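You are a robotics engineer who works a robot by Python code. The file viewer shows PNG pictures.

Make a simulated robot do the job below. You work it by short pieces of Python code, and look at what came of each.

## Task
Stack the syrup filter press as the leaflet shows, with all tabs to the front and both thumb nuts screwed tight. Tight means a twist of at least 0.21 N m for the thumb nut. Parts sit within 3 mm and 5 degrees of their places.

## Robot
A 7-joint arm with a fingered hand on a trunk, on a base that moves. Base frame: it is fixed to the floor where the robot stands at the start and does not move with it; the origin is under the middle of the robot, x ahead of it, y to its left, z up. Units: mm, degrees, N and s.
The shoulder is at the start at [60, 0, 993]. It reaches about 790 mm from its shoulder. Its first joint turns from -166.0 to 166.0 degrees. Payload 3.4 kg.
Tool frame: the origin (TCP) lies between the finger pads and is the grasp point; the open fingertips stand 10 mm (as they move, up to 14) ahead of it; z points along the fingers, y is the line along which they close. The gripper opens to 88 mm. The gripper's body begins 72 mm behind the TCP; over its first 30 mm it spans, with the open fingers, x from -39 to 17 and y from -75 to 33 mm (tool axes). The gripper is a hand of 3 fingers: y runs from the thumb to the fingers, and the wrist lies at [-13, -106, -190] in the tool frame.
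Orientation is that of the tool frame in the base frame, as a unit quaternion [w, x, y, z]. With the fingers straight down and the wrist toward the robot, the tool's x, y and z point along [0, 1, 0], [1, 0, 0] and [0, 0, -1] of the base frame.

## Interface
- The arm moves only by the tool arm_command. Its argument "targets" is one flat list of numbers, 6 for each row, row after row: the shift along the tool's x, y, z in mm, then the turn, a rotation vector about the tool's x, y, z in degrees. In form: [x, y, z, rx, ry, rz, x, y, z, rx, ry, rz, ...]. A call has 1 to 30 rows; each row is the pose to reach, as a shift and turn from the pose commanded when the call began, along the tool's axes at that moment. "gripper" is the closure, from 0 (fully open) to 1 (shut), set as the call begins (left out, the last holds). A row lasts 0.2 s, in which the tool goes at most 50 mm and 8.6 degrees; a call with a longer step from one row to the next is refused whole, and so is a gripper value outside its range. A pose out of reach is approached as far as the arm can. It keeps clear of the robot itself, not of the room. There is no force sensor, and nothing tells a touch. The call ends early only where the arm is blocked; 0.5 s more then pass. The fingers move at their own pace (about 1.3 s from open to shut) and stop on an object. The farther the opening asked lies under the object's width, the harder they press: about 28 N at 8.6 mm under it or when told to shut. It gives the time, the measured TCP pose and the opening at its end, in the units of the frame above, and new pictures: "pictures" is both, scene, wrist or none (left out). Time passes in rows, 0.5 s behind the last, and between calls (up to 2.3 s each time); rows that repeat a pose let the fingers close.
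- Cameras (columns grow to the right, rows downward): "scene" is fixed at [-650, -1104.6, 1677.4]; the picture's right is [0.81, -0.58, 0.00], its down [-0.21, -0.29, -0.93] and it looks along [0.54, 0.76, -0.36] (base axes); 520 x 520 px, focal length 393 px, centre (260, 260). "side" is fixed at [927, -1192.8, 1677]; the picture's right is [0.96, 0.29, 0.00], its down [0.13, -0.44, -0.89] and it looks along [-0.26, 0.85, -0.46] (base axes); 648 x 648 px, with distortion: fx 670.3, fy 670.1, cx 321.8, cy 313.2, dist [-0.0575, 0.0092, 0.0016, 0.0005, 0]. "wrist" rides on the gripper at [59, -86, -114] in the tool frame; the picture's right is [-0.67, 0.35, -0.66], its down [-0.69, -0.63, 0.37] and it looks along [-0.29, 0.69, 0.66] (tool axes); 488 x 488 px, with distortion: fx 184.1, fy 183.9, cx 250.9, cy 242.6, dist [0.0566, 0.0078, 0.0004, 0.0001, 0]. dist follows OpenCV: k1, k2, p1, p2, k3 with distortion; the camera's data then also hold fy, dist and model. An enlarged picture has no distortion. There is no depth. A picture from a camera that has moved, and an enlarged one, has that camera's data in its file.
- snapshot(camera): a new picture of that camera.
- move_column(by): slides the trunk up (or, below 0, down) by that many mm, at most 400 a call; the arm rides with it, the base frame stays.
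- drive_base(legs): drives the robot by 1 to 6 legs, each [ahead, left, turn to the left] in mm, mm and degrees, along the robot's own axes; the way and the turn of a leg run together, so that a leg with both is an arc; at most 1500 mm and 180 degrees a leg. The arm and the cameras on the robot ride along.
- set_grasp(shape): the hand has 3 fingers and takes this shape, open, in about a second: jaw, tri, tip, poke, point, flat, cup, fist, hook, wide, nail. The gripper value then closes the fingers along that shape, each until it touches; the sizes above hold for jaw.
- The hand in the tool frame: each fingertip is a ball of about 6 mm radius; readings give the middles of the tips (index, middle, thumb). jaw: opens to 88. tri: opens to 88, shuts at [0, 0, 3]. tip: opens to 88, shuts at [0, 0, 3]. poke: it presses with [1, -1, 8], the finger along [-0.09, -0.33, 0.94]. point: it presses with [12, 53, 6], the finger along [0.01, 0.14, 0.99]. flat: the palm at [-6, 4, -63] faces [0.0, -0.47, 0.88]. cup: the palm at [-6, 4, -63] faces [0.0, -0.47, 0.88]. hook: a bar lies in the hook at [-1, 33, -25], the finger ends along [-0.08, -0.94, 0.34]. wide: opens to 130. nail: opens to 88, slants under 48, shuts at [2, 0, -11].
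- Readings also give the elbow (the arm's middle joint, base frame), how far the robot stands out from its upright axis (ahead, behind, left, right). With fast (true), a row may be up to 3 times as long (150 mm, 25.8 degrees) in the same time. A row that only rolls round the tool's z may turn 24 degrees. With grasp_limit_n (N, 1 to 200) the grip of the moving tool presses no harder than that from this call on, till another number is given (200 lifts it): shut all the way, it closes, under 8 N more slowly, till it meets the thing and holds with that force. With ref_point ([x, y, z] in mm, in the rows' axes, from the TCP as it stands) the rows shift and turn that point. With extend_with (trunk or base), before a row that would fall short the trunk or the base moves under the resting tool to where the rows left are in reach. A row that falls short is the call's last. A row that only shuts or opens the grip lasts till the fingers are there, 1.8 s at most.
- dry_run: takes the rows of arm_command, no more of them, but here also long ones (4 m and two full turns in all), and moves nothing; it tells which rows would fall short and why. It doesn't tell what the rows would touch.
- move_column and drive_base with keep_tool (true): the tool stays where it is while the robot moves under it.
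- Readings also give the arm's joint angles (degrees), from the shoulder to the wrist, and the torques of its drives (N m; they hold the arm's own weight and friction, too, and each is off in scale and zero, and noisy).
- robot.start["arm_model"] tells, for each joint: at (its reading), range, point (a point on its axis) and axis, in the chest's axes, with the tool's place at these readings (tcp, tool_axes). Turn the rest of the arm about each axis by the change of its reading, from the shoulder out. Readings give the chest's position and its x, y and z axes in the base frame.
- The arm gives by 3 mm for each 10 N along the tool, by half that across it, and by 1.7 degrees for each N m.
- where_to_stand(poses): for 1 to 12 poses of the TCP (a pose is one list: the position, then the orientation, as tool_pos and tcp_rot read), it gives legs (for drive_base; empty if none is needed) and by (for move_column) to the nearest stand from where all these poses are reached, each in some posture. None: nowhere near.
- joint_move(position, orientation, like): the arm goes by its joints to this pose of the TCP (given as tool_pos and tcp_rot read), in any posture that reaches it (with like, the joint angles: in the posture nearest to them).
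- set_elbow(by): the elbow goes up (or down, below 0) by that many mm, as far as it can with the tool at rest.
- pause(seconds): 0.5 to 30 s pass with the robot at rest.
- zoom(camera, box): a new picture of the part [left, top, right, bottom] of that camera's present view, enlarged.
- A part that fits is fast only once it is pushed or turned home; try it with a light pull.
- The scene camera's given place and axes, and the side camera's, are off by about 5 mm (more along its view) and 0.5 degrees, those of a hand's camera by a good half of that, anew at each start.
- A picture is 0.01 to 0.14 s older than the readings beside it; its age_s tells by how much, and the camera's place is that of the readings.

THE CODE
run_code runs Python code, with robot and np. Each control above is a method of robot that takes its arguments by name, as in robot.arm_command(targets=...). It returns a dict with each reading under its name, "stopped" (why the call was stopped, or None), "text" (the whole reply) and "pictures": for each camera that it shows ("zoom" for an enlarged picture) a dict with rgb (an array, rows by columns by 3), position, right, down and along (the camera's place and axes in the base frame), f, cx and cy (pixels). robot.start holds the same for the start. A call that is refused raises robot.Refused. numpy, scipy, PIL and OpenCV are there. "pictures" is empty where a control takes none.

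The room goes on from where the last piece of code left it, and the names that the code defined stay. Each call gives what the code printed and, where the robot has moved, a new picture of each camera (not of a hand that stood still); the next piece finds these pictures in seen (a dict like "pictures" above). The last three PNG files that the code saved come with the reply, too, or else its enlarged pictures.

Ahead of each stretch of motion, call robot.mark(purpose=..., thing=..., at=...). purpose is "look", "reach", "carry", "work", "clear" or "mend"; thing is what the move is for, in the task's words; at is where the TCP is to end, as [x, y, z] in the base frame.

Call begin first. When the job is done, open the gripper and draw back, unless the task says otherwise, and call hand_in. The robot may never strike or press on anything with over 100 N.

Request:
begin()

```text
The code runs in /workdir/runs/start0.
clock: 0.0
tool_pos: [293.0, -259.1, 1096.7]
tcp_rot: [-0.001, 0.707, 0.707, 0.0]
grip_width: 87.4
shape: jaw
fingertips: [[4.9, 48.8, 1.5], [-9.7, 50.1, 3.2], [0.2, -49.9, 0.6]]
joint angles: [46.7, -10.2, -15.7, 100.4, 31.0, 73.1, -67.4]
joint torques: [0.78, -4.46, 0.72, -5.5, 0.51, -0.1, -0.01]
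elbow: [43.9, 5.5, 1255.7]
trunk travel left (down, up): [-466.0, 124.0]
robot x, y, heading: [1.1, -1.1, -0.0]
stands out: [357.0, 245.0, 239.0, 318.0]
chest position: [-1.0, 1.3, 993.3]
chest axes: [[1.0, 0.0, 0.0007], [0.0, 1.0, -0.0002], [-0.0007, 0.0002, 1.0]]
at 0 s; pictures: scene, wrist, side
```

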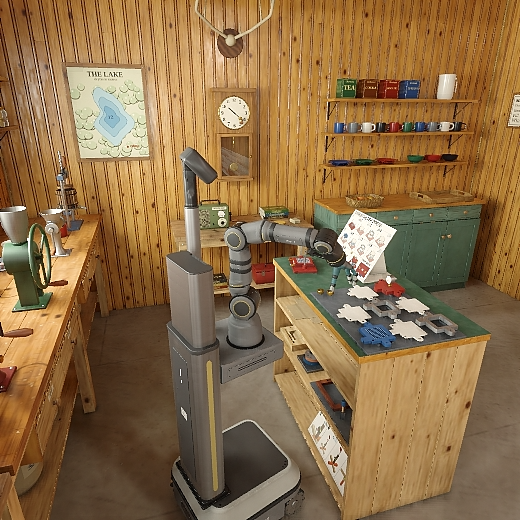

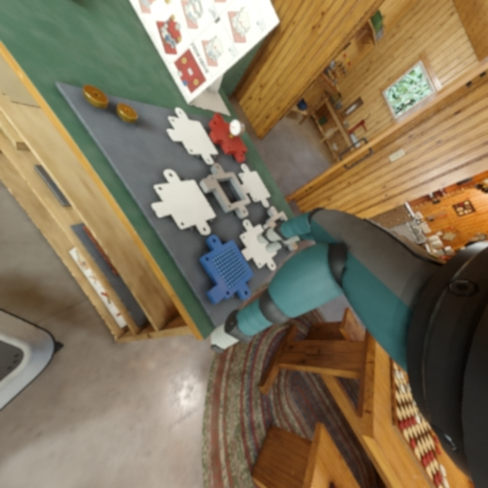

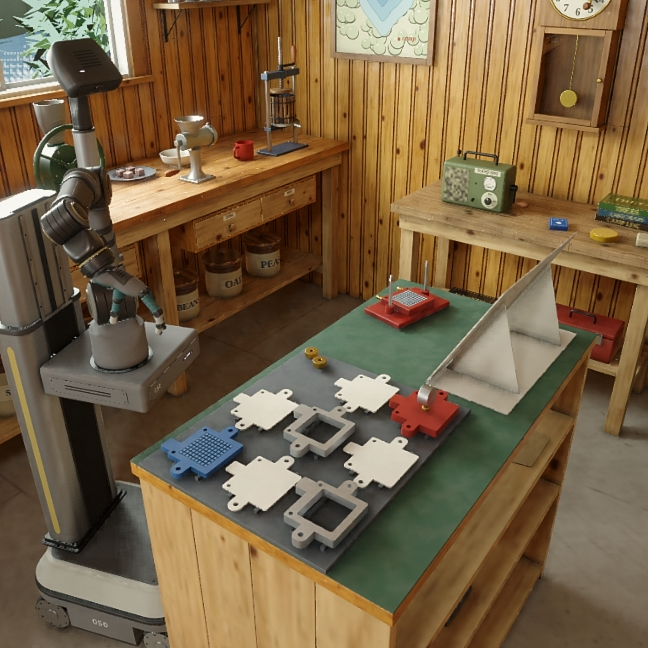

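```python
from PIL import Image
import cv2
print(robot.start.keys())
print(robot.start["arm_model"])
for k,v in robot.start['pictures'].items():
    print(k,{a:b for a,b in v.items() if a!='rgb'})
def save(p,name,s=1):
    im=Image.fromarray(p['rgb']) if isinstance(p,dict) else Image.fromarray(p)
    if s!=1: im=im.resize((int(im.width*s),int(im.height*s)),Image.LANCZOS)
    im.save(name)
Z={}
def zoom(cam,box,name=None,s=1):
    r=robot.zoom(camera=cam,box=box)
    p=r['pictures']['zoom']
    if name: save(p,name+'.png',s); Z[name]=p
    return p
p=zoom('scene',[325,203,405,283],'leaf',2)
print({a:b for a,b in p.items() if a!='rgb'},p['rgb'].shape)
p=zoom('side',[150,330,480,580],'parts',2)
p=zoom('side',[355,245,465,345],'base',1.5)
```

```text
dict_keys(['stopped', 'text', 'clock', 'tool_pos', 'tcp_rot', 'grip_width', 'shape', 'fingertips', 'joint angles', 'joint torques', 'elbow', 'trunk travel left (down, up)', 'robot x, y, heading', 'stands out', 'chest position', 'chest axes', 'pictures', 'arm_model'])
{'at': [46.67, -10.2, -15.68, 100.42, 31.01, 73.15, -67.41], 'range': [[-164.0, 164.0], [-84.0, 118.0], [-147.0, 147.0], [2.0, 147.0], [-164.0, 164.0], [-115.0, 115.0], [-172.0, 172.0]], 'point': [[60.6, -0.2, -153.2], [60.7, -0.2, 0.3], [51.3, 9.8, 77.2], [44.8, 3.3, 262.4], [90.1, -85.6, 295.6], [189.0, -272.2, 293.3], [231.1, -272.2, 237.4]], 'axis': [[-0.0007, 0.0002, -1.0], [0.7274, 0.6862, -0.0004], [-0.1208, 0.1286, 0.9843], [0.8829, 0.4672, 0.0473], [0.4681, -0.8836, -0.0108], [0.7377, 0.3841, 0.5552], [0.6012, 0.0001, -0.7991]], 'slides': [False, False, False, False, False, False, False], 'tcp': [294.7, -259.5, 103.4], 'tool_axes': [[0.0, 1.0, 0.0002], [1.0, 0.0, -0.0007], [-0.0007, 0.0002, -1.0]]}
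scene {'position': array([ -650. , -1104.6,  1677.4]), 'right': array([ 0.8149, -0.5796,  0.    ]), 'down': array([-0.2079, -0.2923, -0.9335]), 'along': array([ 0.541 ,  0.7607, -0.3587]), 'f': 393.4, 'cx': 260.0, 'cy': 260.0, 'age_s': 0.043}
wrist {'position': array([ 206.9, -199.5, 1210.7]), 'right': array([ 0.349 , -0.6695,  0.6557]), 'down': array([-0.6284, -0.6862, -0.3663]), 'along': array([ 0.6952, -0.2842, -0.6602]), 'f': 184.1, 'cx': 250.9, 'cy': 242.6, 'fy': 183.9, 'dist': array([0.0566, 0.0078, 0.0004, 0.0001, 0.    ]), 'model': 'radial', 'age_s': 0.034}
side {'position': array([  927. , -1192.8,  1677. ]), 'right': array([0.9567, 0.2909, 0.    ]), 'down': array([ 0.1339, -0.4403, -0.8878]), 'along': array([-0.2583,  0.8494, -0.4602]), 'f': 670.3, 'cx': 321.8, 'cy': 313.2, 'fy': 670.1, 'dist': array([-0.0575,  0.0092,  0.0016,  0.0005,  0.    ]), 'model': 'radial', 'age_s': 0.039}
{'position': array([ -650. , -1104.6,  1677.4]), 'right': array([ 0.8149, -0.5796,  0.    ]), 'down': array([-0.2079, -0.2923, -0.9335]), 'along': array([ 0.541 ,  0.7607, -0.3587]), 'f': 2556.8, 'cx': -422.5, 'cy': 370.5, 'age_s': 0.043} (520, 520, 3)
at 0 s; pictures: leaf.png, parts.png, base.png
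```

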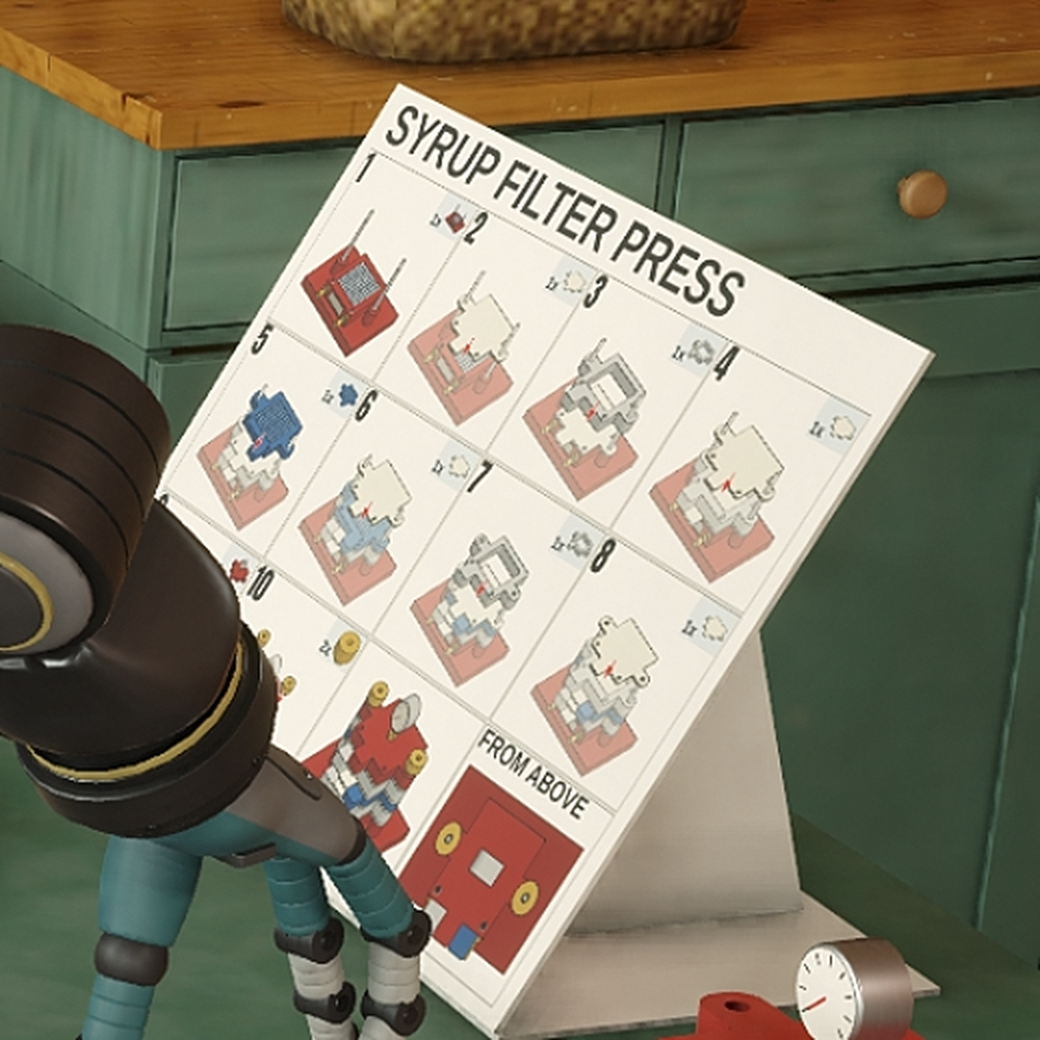

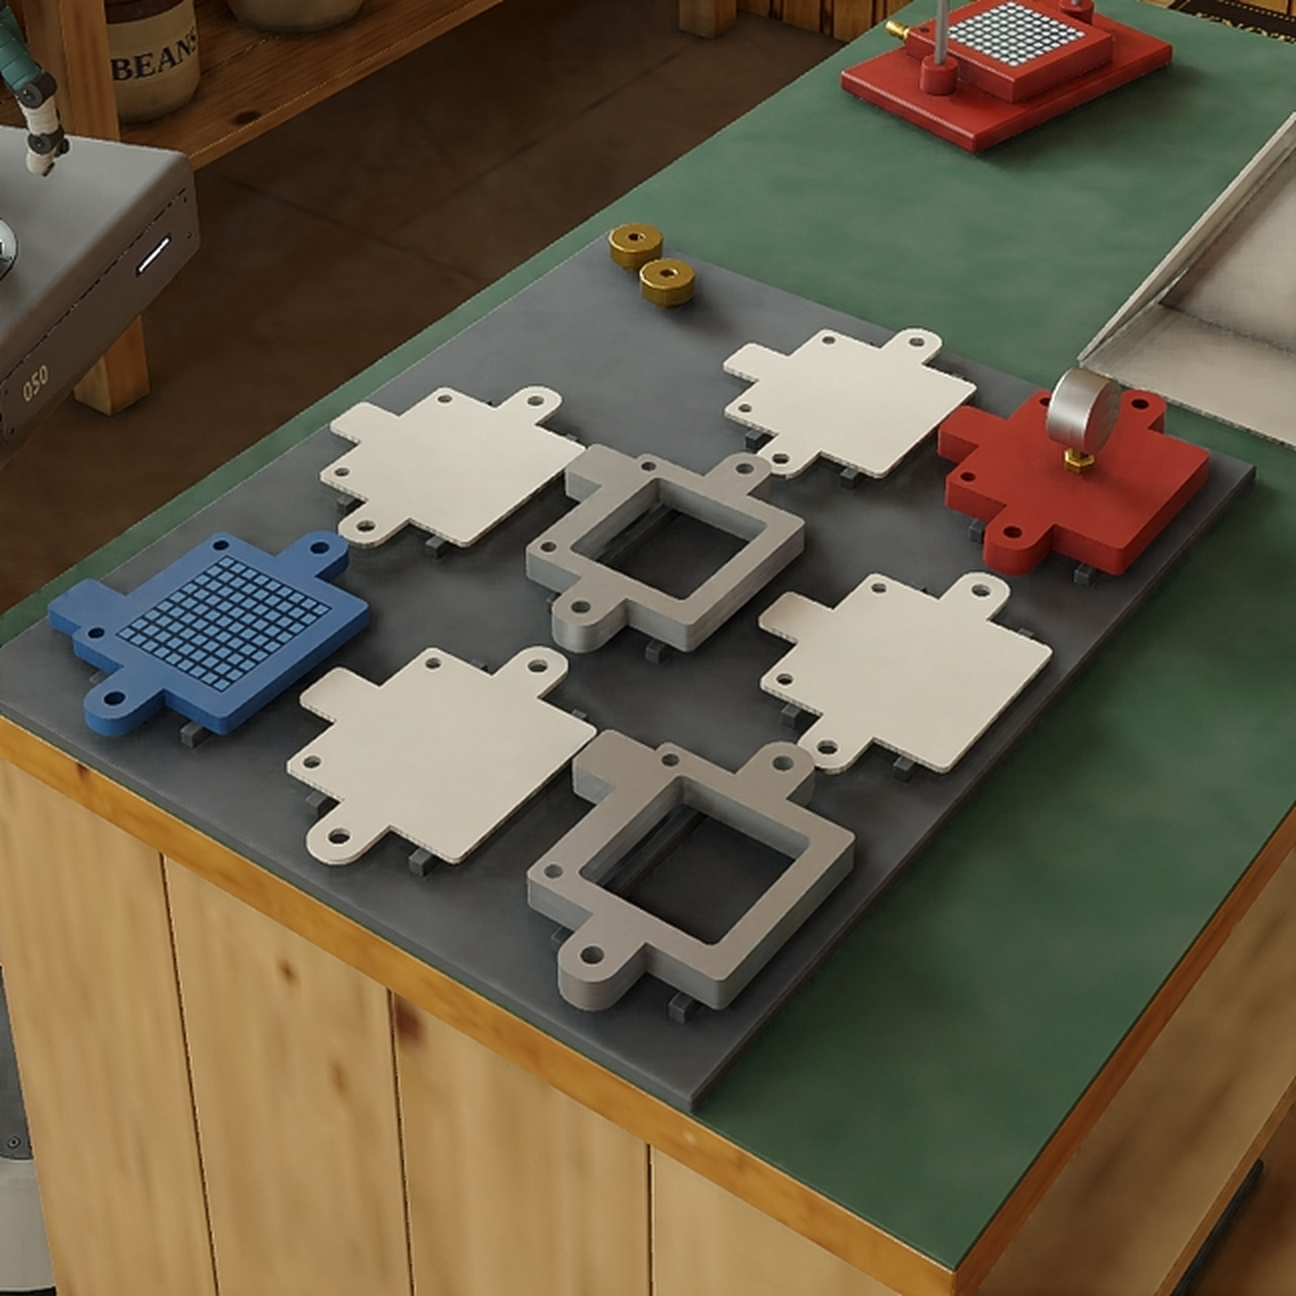

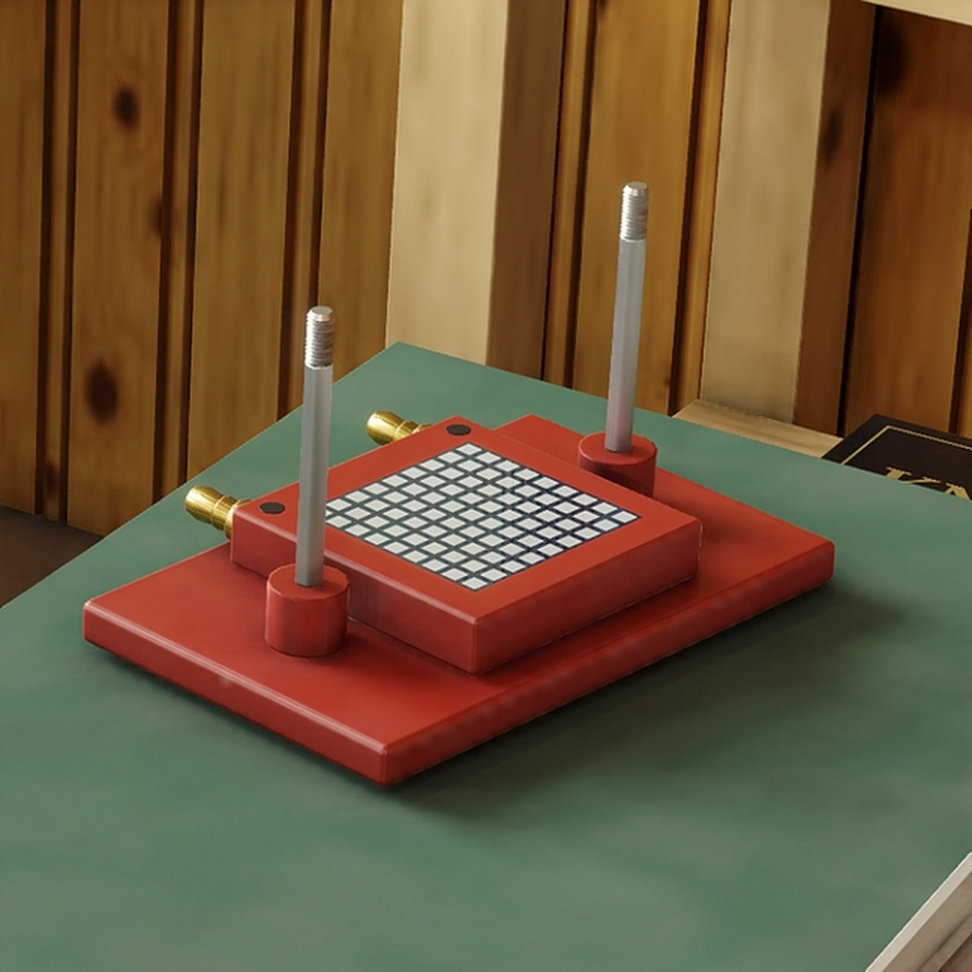

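```python
p=zoom('wrist',[120,0,290,170],'wleaf',2.5)
p=zoom('scene',[310,265,470,365],'sparts',2.5)
p=zoom('scene',[278,240,328,290],'sbase',2)
```

```text
at 0 s; pictures: wleaf.png, sparts.png, sbase.png
```

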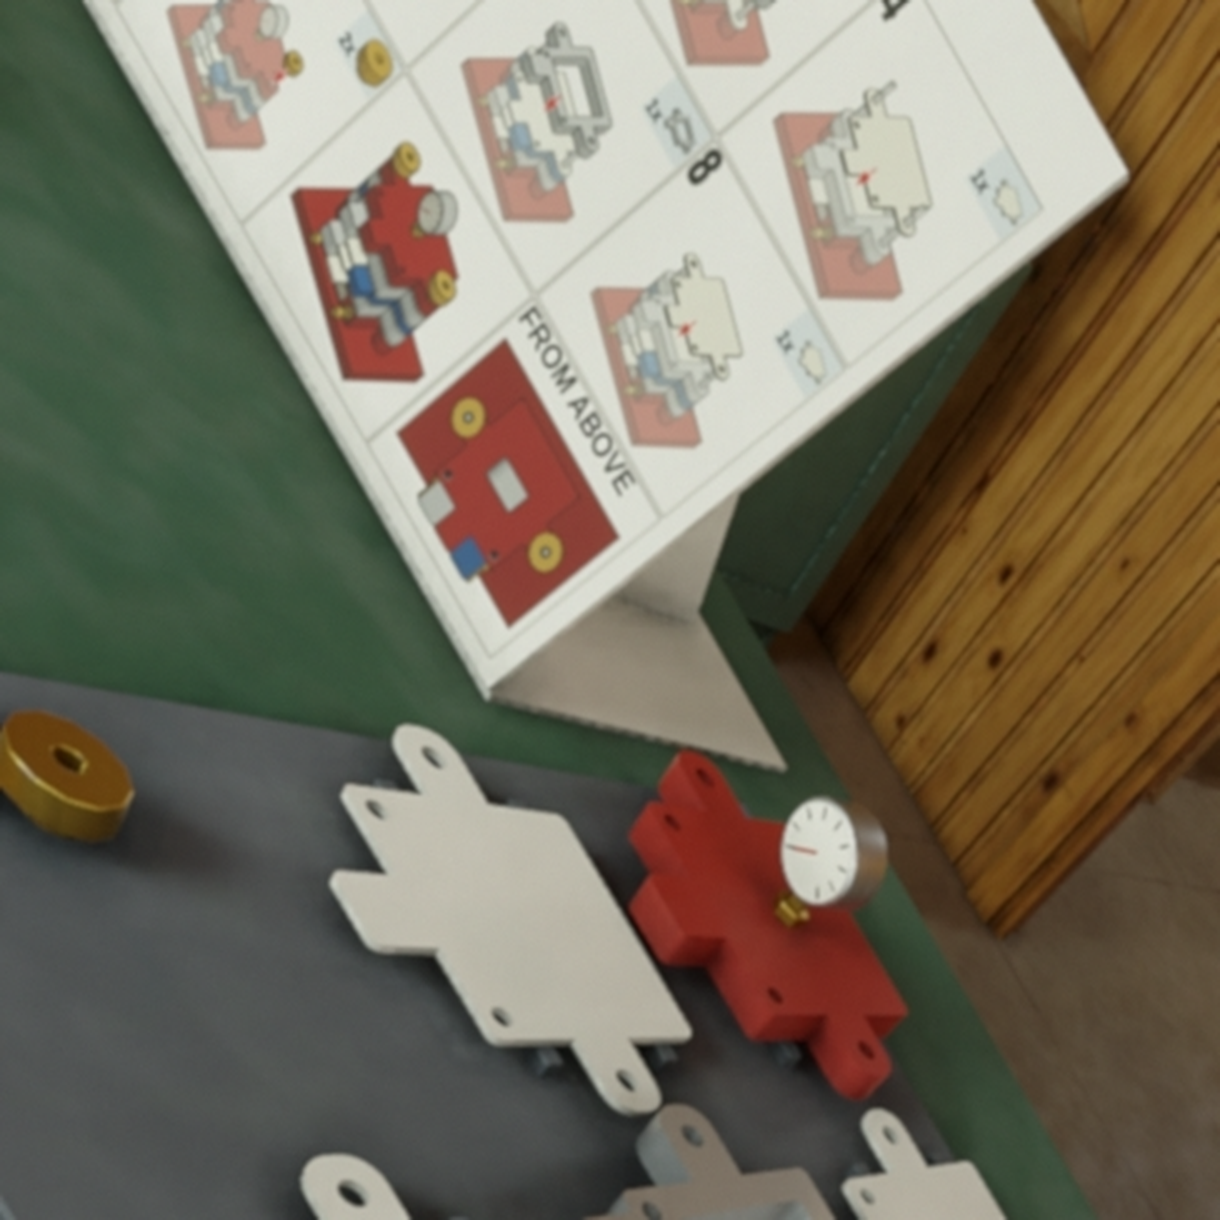

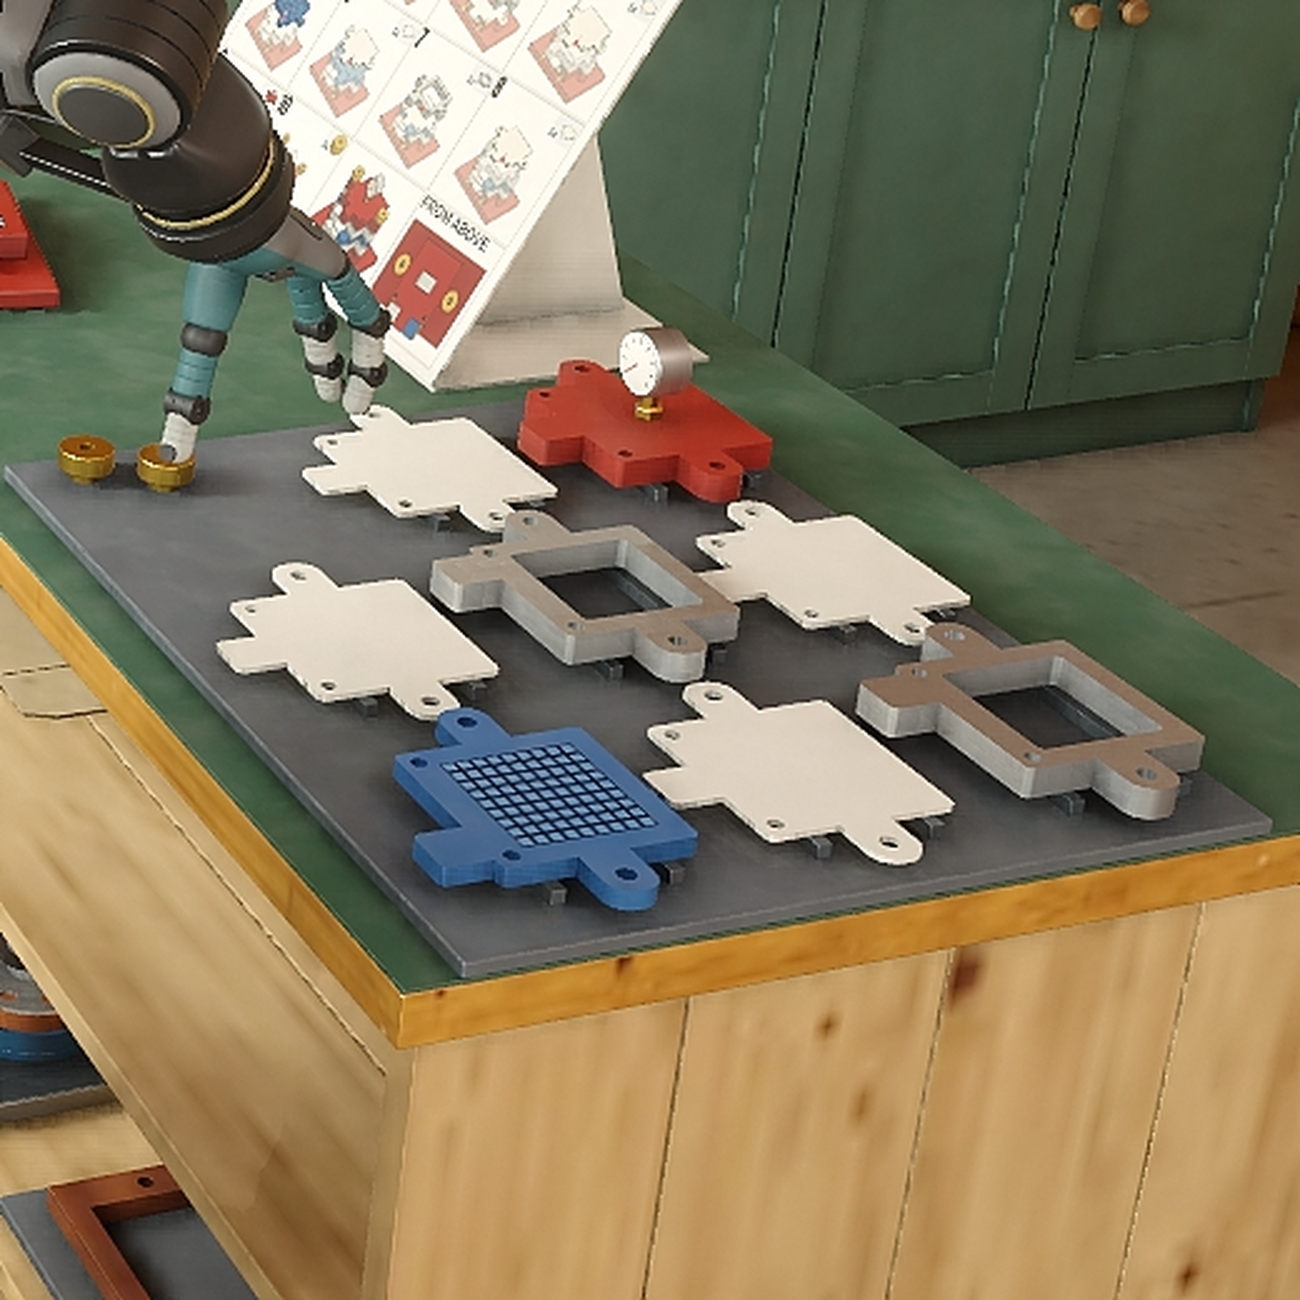

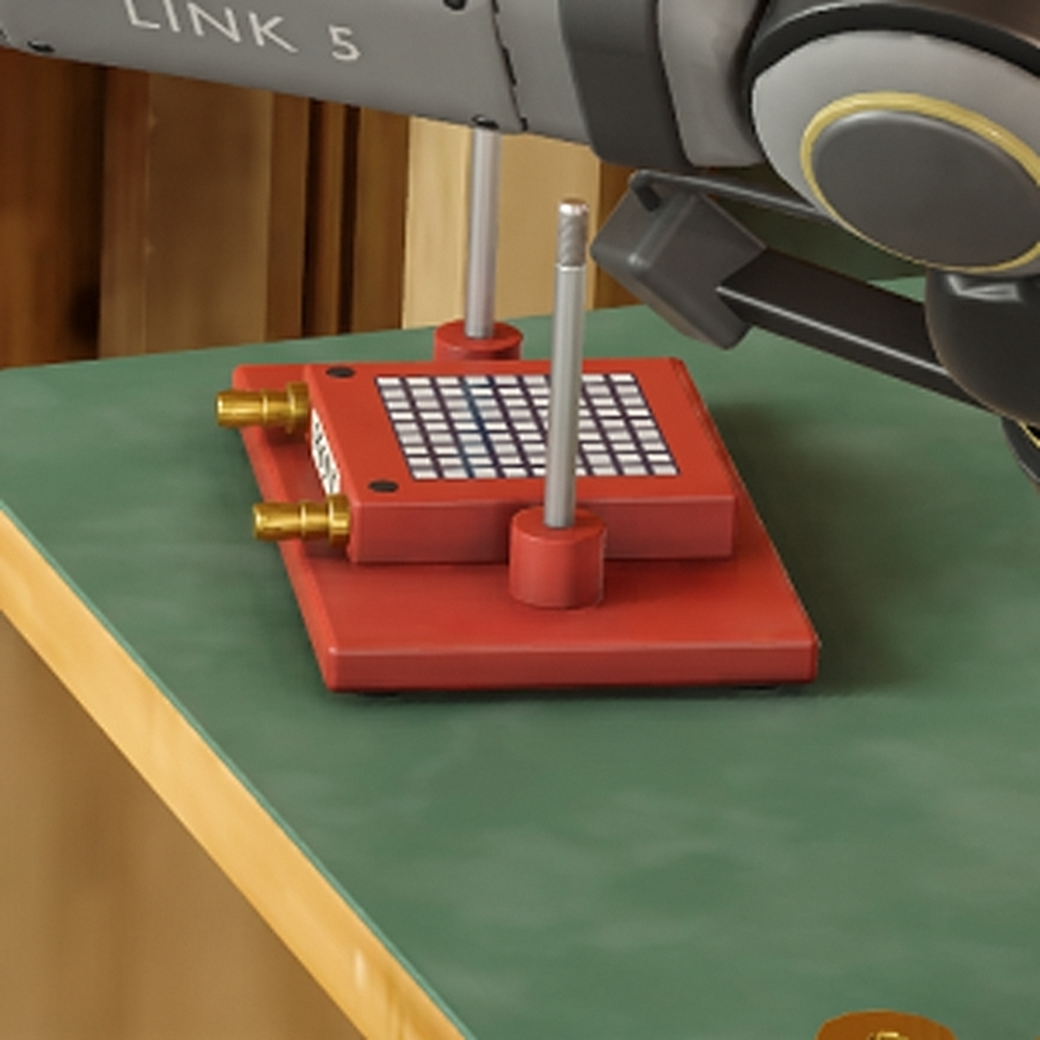

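```python
np.set_printoptions(precision=2,suppress=True,linewidth=150)
from scipy.spatial.transform import Rotation as Rot
def ray(p,uv,s=1):
    u=uv[0]/s; v=uv[1]/s
    x=(u-p['cx'])/p['f']; y=(v-p['cy'])/p.get('fy',p['f'])
    if 'dist' in p:
        x,y=cv2.undistortPoints(np.array([[[x,y]]],float),np.eye(3),np.array(p['dist']))[0,0]
    d=p['right']*x+p['down']*y+p['along']
    return np.array(p['position'],float),d/np.linalg.norm(d)
def tri(*rays):
    A=np.zeros((3,3));b=np.zeros(3)
    for o,d in rays:
        M=np.eye(3)-np.outer(d,d);A+=M;b+=M@o
    X=np.linalg.solve(A,b)
    return X,[round(float(np.linalg.norm(np.cross(X-o,d))),2) for o,d in rays]
def onz(r,z):
    o,d=r; return o+d*(z-o[2])/d[2]
pts={'blueR':((114,698),(627,875)),'blueL':((321,548),(466,721)),
'p1R':((365,526),(429,701)),'p1L':((536,400),(297,575)),
'p2R':((780,458),(495,515)),'p2L':((917,342),(372,413)),
'p3R':((338,836),(888,843)),'p3L':((537,666),(709,695)),
'p4R':((827,747),(914,628)),'p4L':((982,591),(749,511)),
'f1R':((580,607),(676,640)),'f1L':((744,468),(529,520)),
'f2R':((590,955),(1146,773)),'f2L':((782,763),(953,635)),
'redR':((1012,532),(716,465)),'redL':((1140,404),(582,368)),
'nut1':((635,237),(86,446)),'nut2':((667,273),(166,454)),
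'tablecorner':((957,1270),None),'matc1':((693,1098),(1270,820)),'matc2':((0,650),(463,964)),
}
for k,(a,b) in pts.items():
    if b is None: continue
    print(k,*tri(ray(Z['parts'],a,2),ray(Z['sparts'],b,2.5)))
for k,(a,b) in {'rodRtop':((320,311),(573,203)),'rodRbot':((309,581),(560,523)),'rodLbot':((618,447),(479,334)),'portR':((272,508),(383,486)),'portL':((459,429),(340,372)),'cornerRB':((476,620),(733,497)),'baseRB':((385,750),(818,644)),'baseRF':((85,605),(332,650))}.items():
    print(k,*tri(ray(Z['base'],a,1.5),ray(Z['sbase'],b,2)))
```

```text
blueR [ 418.39 -387.69  895.9 ] [2.85, 2.85]
blueL [ 463.31 -259.66  896.76] [3.25, 3.25]
p1R [ 473.17 -229.16  890.16] [3.16, 3.16]
p1L [ 517.8  -101.13  890.96] [2.91, 2.91]
p2R [ 656.84 -115.88  891.84] [2.78, 2.78]
p2L [701.46  11.72 892.67] [3.03, 3.03]
p3R [ 546.53 -432.01  888.42] [2.55, 2.55]
p3L [ 590.65 -303.69  889.37] [3.12, 3.12]
p4R [ 732.7  -321.08  890.54] [1.86, 1.86]
p4L [ 777.23 -190.91  890.02] [2.74, 2.74]
f1R [ 601.68 -273.89  903.15] [2.88, 2.88]
f1L [ 645.89 -146.38  904.34] [2.92, 2.92]
f2R [ 674.97 -477.4   902.31] [2.39, 2.39]
f2L [ 719.54 -349.72  903.03] [2.3, 2.3]
redR [ 785.35 -161.07  904.55] [2.11, 2.11]
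redL [829.84 -34.29 905.8 ] [2.19, 2.19]
nut1 [521.4   62.37 900.96] [3.4, 3.4]
nut2 [551.2   29.3  900.73] [3.29, 3.29]
matc1 [ 727.63 -511.87  876.43] [1.76, 1.76]
matc2 [ 339.84 -361.12  874.33] [4.49, 4.49]
rodRtop [649.29 316.16 996.89] [2.67, 2.67]
rodRbot [650.14 316.61 911.25] [2.59, 2.59]
rodLbot [721.56 429.95 912.29] [2.45, 2.45]
portR [629.75 361.1  911.35] [2.86, 2.86]
portL [673.06 429.66 911.97] [2.63, 2.63]
cornerRB [700.57 307.67 910.02] [2.19, 2.19]
baseRB [684.88 258.25 890.48] [1.85, 1.85]
baseRF [582.47 323.85 890.23] [2.88, 2.88]
at 0 s; pictures: none, as the robot has not moved
```

```python
def proj(p,X):
    X=np.atleast_2d(X)-p['position']
    z=X@p['along']; x=X@p['right']/z; y=X@p['down']/z
    if 'dist' in p:
        k1,k2,p1,p2,k3=p['dist']; r2=x*x+y*y; k=1+k1*r2+k2*r2**2+k3*r2**3
        x,y=x*k+2*p1*x*y+p2*(r2+2*x*x), y*k+p1*(r2+2*y*y)+2*p2*x*y
    return np.stack([p['f']*x+p['cx'],p.get('fy',p['f'])*y+p['cy']],-1)
P0=robot.start['pictures']
def zoom_at(cam,X,size,name=None,s=1,pic=None):
    pic=pic or (P0[cam] if cam!='wrist' else seen['wrist'])
    u,v=proj(pic,X)[0]
    W=pic['rgb'].shape[1]
    l=int(round(min(max(u-size/2,0),W-size))); t=int(round(min(max(v-size/2,0),W-size)))
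    return zoom(cam,[l,t,l+size,t+size],name,s)
def rectify(p,c,yaw,half=100,res=0.2):
    a=np.radians(yaw); f=np.array([np.cos(a),np.sin(a),0]); l=np.array([-np.sin(a),np.cos(a),0])
    g=np.arange(-half,half,res)
    U,V=np.meshgrid(g,g)
    X=np.array(c)+(-U.ravel())[:,None]*l+(-V.ravel())[:,None]*f
    uv=proj(p,X).astype(np.float32)-0.5
    im=cv2.remap(p['rgb'],uv[:,0].reshape(U.shape),uv[:,1].reshape(U.shape),cv2.INTER_CUBIC)
    return im
def grid(im,half=100,res=0.2,step=10):
    im=im.copy(); o=im.copy()
    for g in np.arange(-half,half+1,step):
        k=int(round((g+half)/res)); col=(255,255,0) if g==0 else (0,255,255)
        cv2.line(o,(k,0),(k,im.shape[0]),col,1); cv2.line(o,(0,k),(im.shape[1],k),col,1)
    return cv2.addWeighted(im,0.7,o,0.3,0)
C={'blue':[440.8,-323.7,896.3],'p1':[495.5,-165.1,890.5],'p2':[679.1,-52,892],'p3':[568.6,-367.8,889],'p4':[755,-256,890.3],'f1':[623.8,-210,903.7],'f2':[697.2,-413.5,902.7],'red':[807.6,-97.7,905.2]}
for k in C:
    zoom_at('side',C[k],108,'side_'+k)
    zoom_at('scene',C[k],86,'scene_'+k)
ims=[]
for k in ['p3','f2','blue','red']:
    c=np.array(C[k])+[0,0,3]
    ims.append(grid(rectify(Z['side_'+k],c,-19.2,res=0.25),res=0.25))
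save(np.vstack([np.hstack(ims[:2]),np.hstack(ims[2:])]),'rect.png')
save(np.vstack([np.hstack([Z['side_p3']['rgb'],Z['side_f2']['rgb']]),np.hstack([Z['side_blue']['rgb'],Z['side_red']['rgb']])]),'raw.png')
zoom_at('side',[536,45,895],60,'nuts',1.5);
```

```text
at 0 s; pictures: rect.png, raw.png, nuts.png
```

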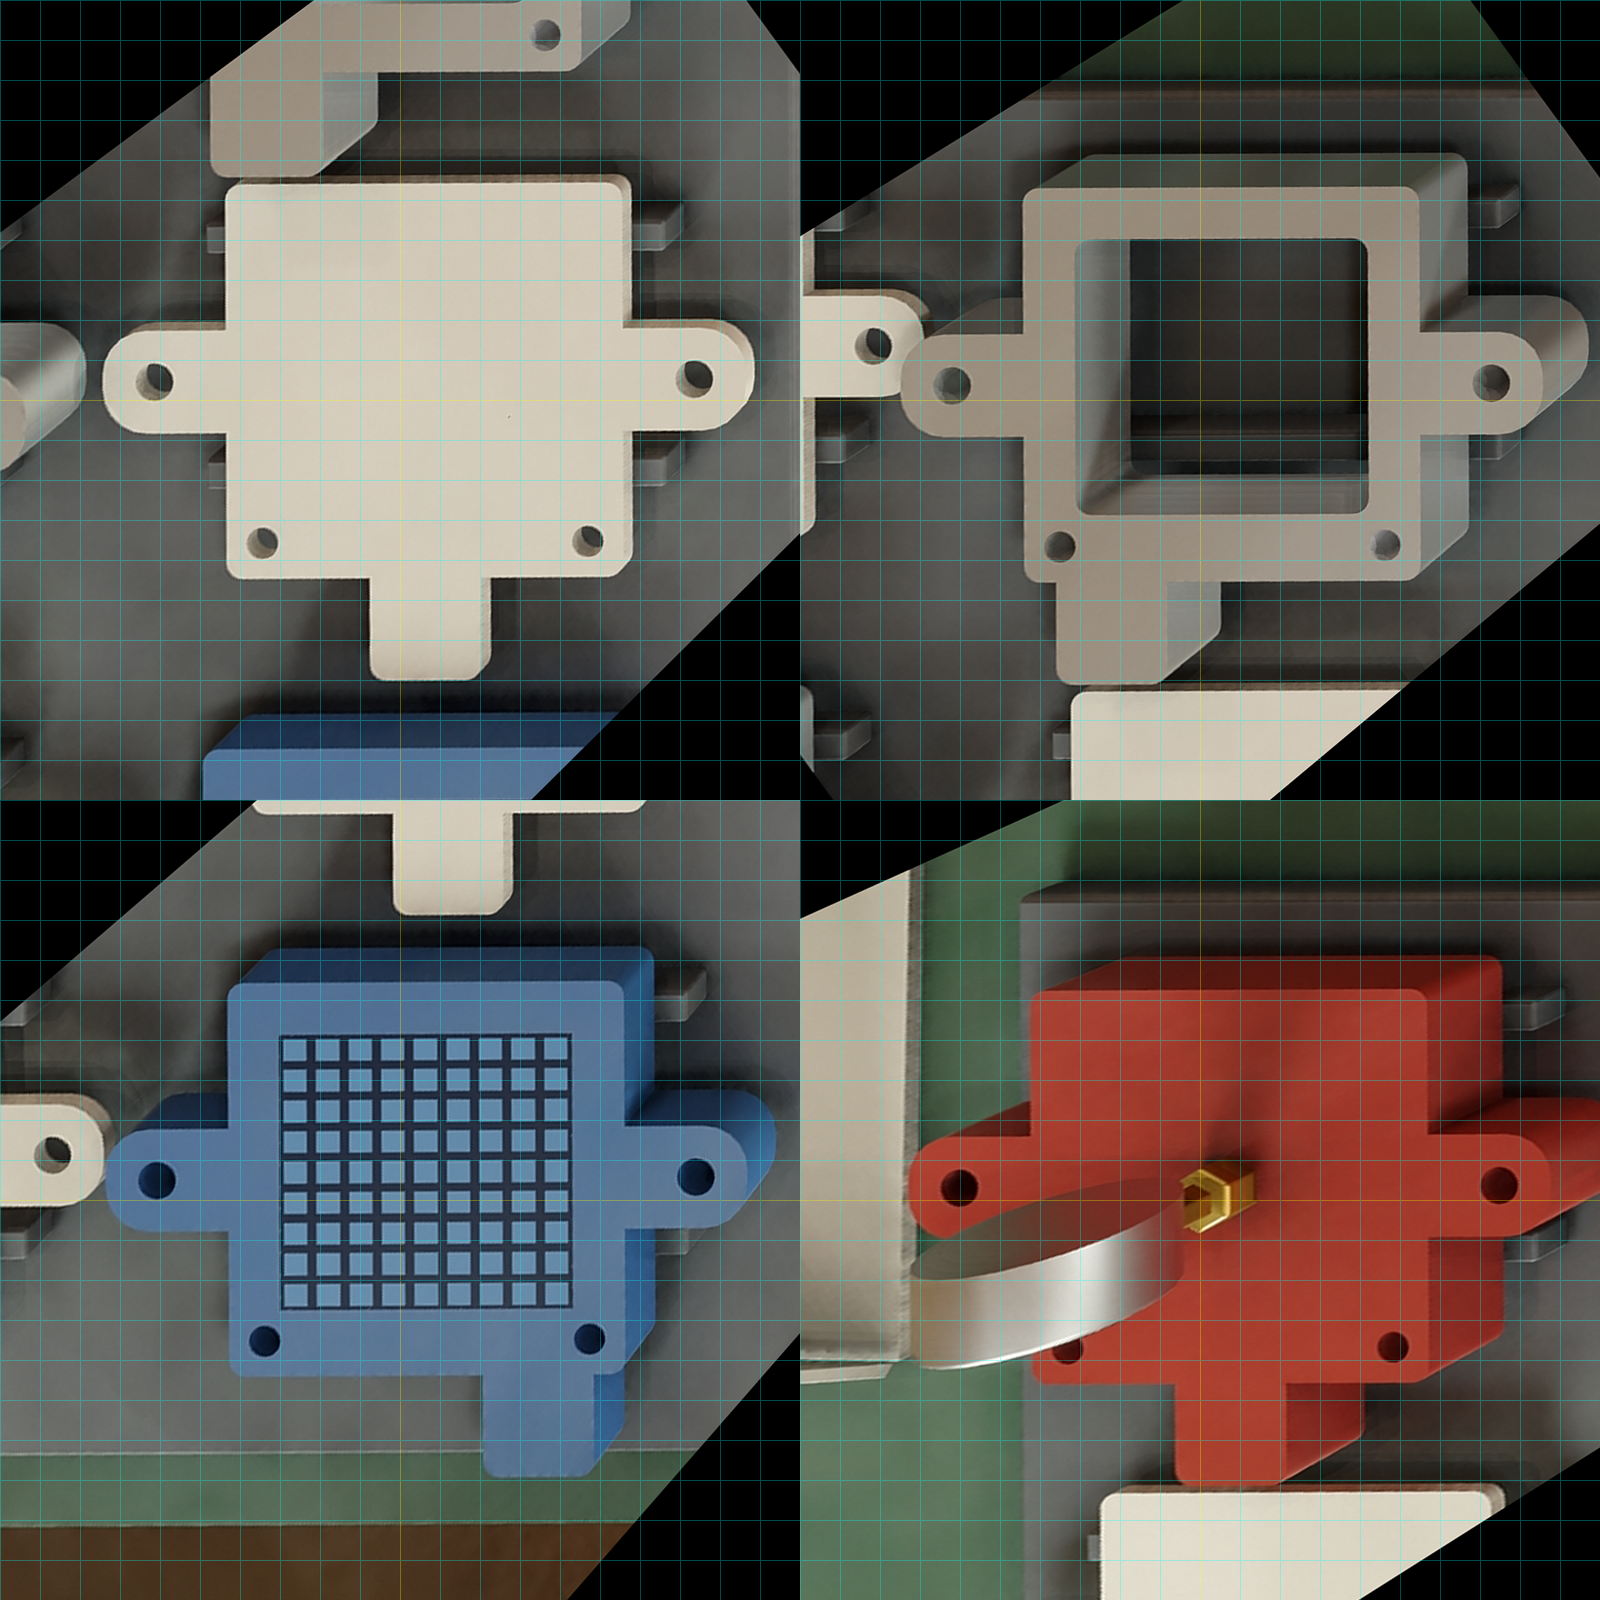

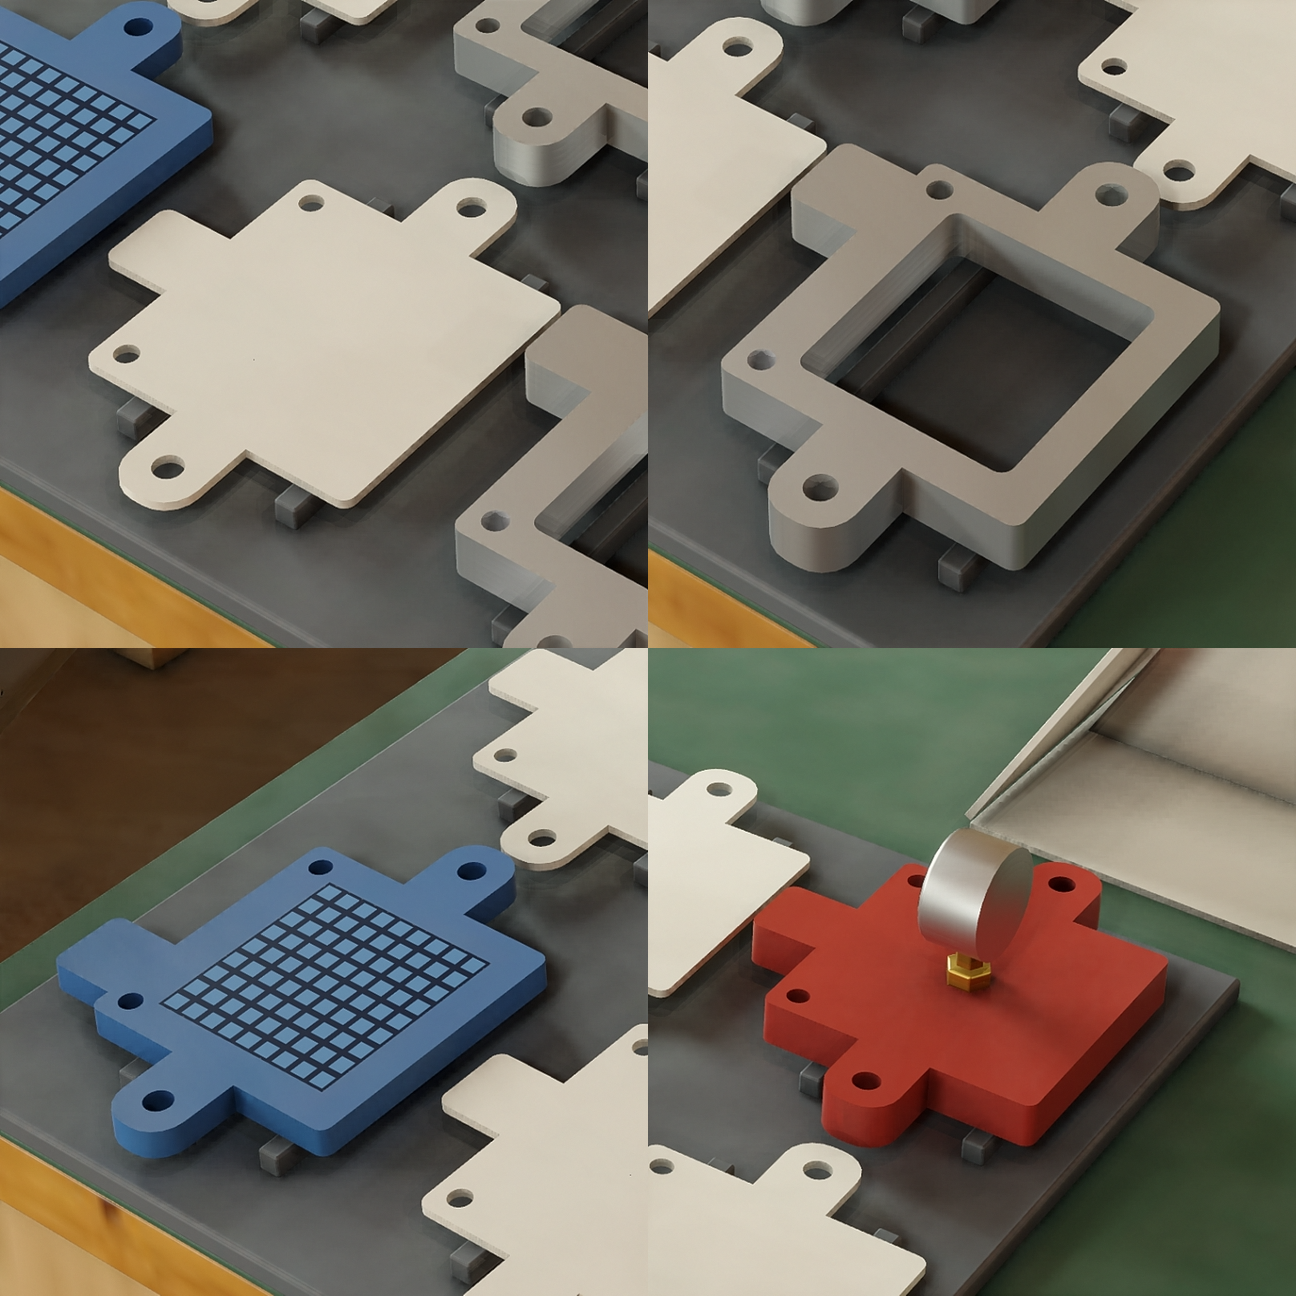

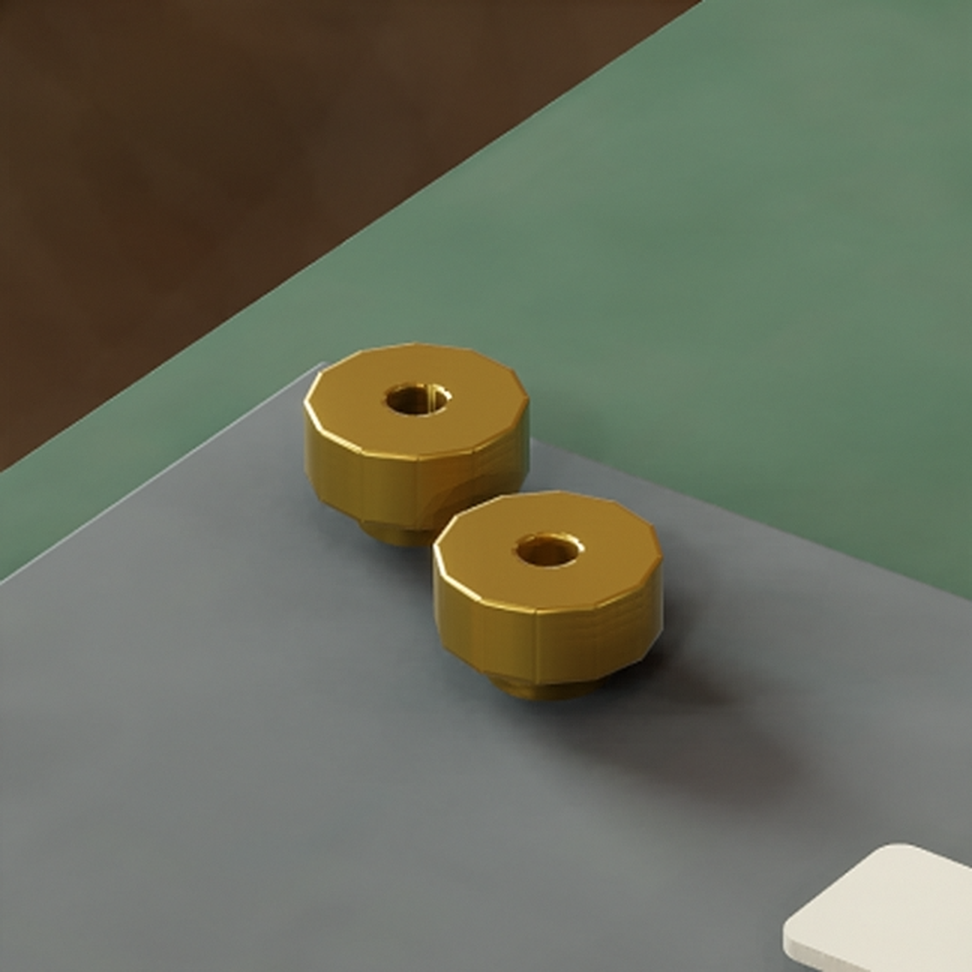

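```python
AM=robot.start['arm_model']
A_at=np.array(AM['at']);A_pt=np.array(AM['point']);A_ax=np.array(AM['axis']);A_ax/=np.linalg.norm(A_ax,axis=1)[:,None]
A_rg=np.array(AM['range']);A_tcp=np.array(AM['tcp']);A_R=np.array(AM['tool_axes']).T
def fk(q,allp=False):
    R=np.eye(3);t=np.zeros(3);P=[];AX=[]
    for i in range(7):
        P.append(R@A_pt[i]+t);AX.append(R@A_ax[i])
        Ri=Rot.from_rotvec(A_ax[i]*np.radians(q[i]-A_at[i])).as_matrix()
        t=t+R@(A_pt[i]-Ri@A_pt[i]);R=R@Ri
    if allp: return R@A_tcp+t,R@A_R,np.array(P),np.array(AX)
    return R@A_tcp+t,R@A_R
def Rdown(yaw):
    a=np.radians(yaw); return np.array([[-np.sin(a),np.cos(a),0],[np.cos(a),np.sin(a),0],[0,0,-1]]).T
def quat(R):
    x,y,z,w=Rot.from_matrix(R).as_quat(); return [float(w),float(x),float(y),float(z)]
def Rq(q): return Rot.from_quat([q[1],q[2],q[3],q[0]]).as_matrix()
p,R,P,AX=fk(np.array([0,0,0,0,0,0,0.]),True); print(p,R,P,AX,sep='\n')
poses=[]
for k in C: poses.append([float(v) for v in (C[k][0],C[k][1],C[k][2]-3)]+quat(Rdown(-19.2)))
poses.append([686,373,912]+quat(Rdown(-32.2)))
poses.append([686,373,1030]+quat(Rdown(-32.2)))
poses.append([697,-413,1000]+quat(Rdown(-19.2)))
print(robot.where_to_stand(poses=poses)['text'])
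zoom('scene',[160,320,320,480],'rbase',2)
zoom('side',[0,240,240,480],'rbase2',1.5);
```

```text
[ 90.92  12.37 786.54]
[[-0.  -0.8  0.6]
 [ 1.  -0.  -0. ]
 [ 0.   0.6  0.8]]
[[  60.6    -0.2  -153.2 ]
 [  60.68   -0.22    0.3 ]
 [  60.8    -0.23   78.42]
 [  95.15   -0.28  260.63]
 [  60.9    -0.27  360.06]
 [  61.08   -0.29  571.26]
 [  61.1    -0.28  641.24]]
[[-0.  0. -1.]
 [-0.  1.  0.]
 [ 0. -0.  1.]
 [-0.  1.  0.]
 [ 0. -0.  1.]
 [-0.  1.  0.]
 [ 0. -0.  1.]]
legs: None
by: None
at 0 s; pictures: scene, wrist, side, rbase.png, rbase2.png
```

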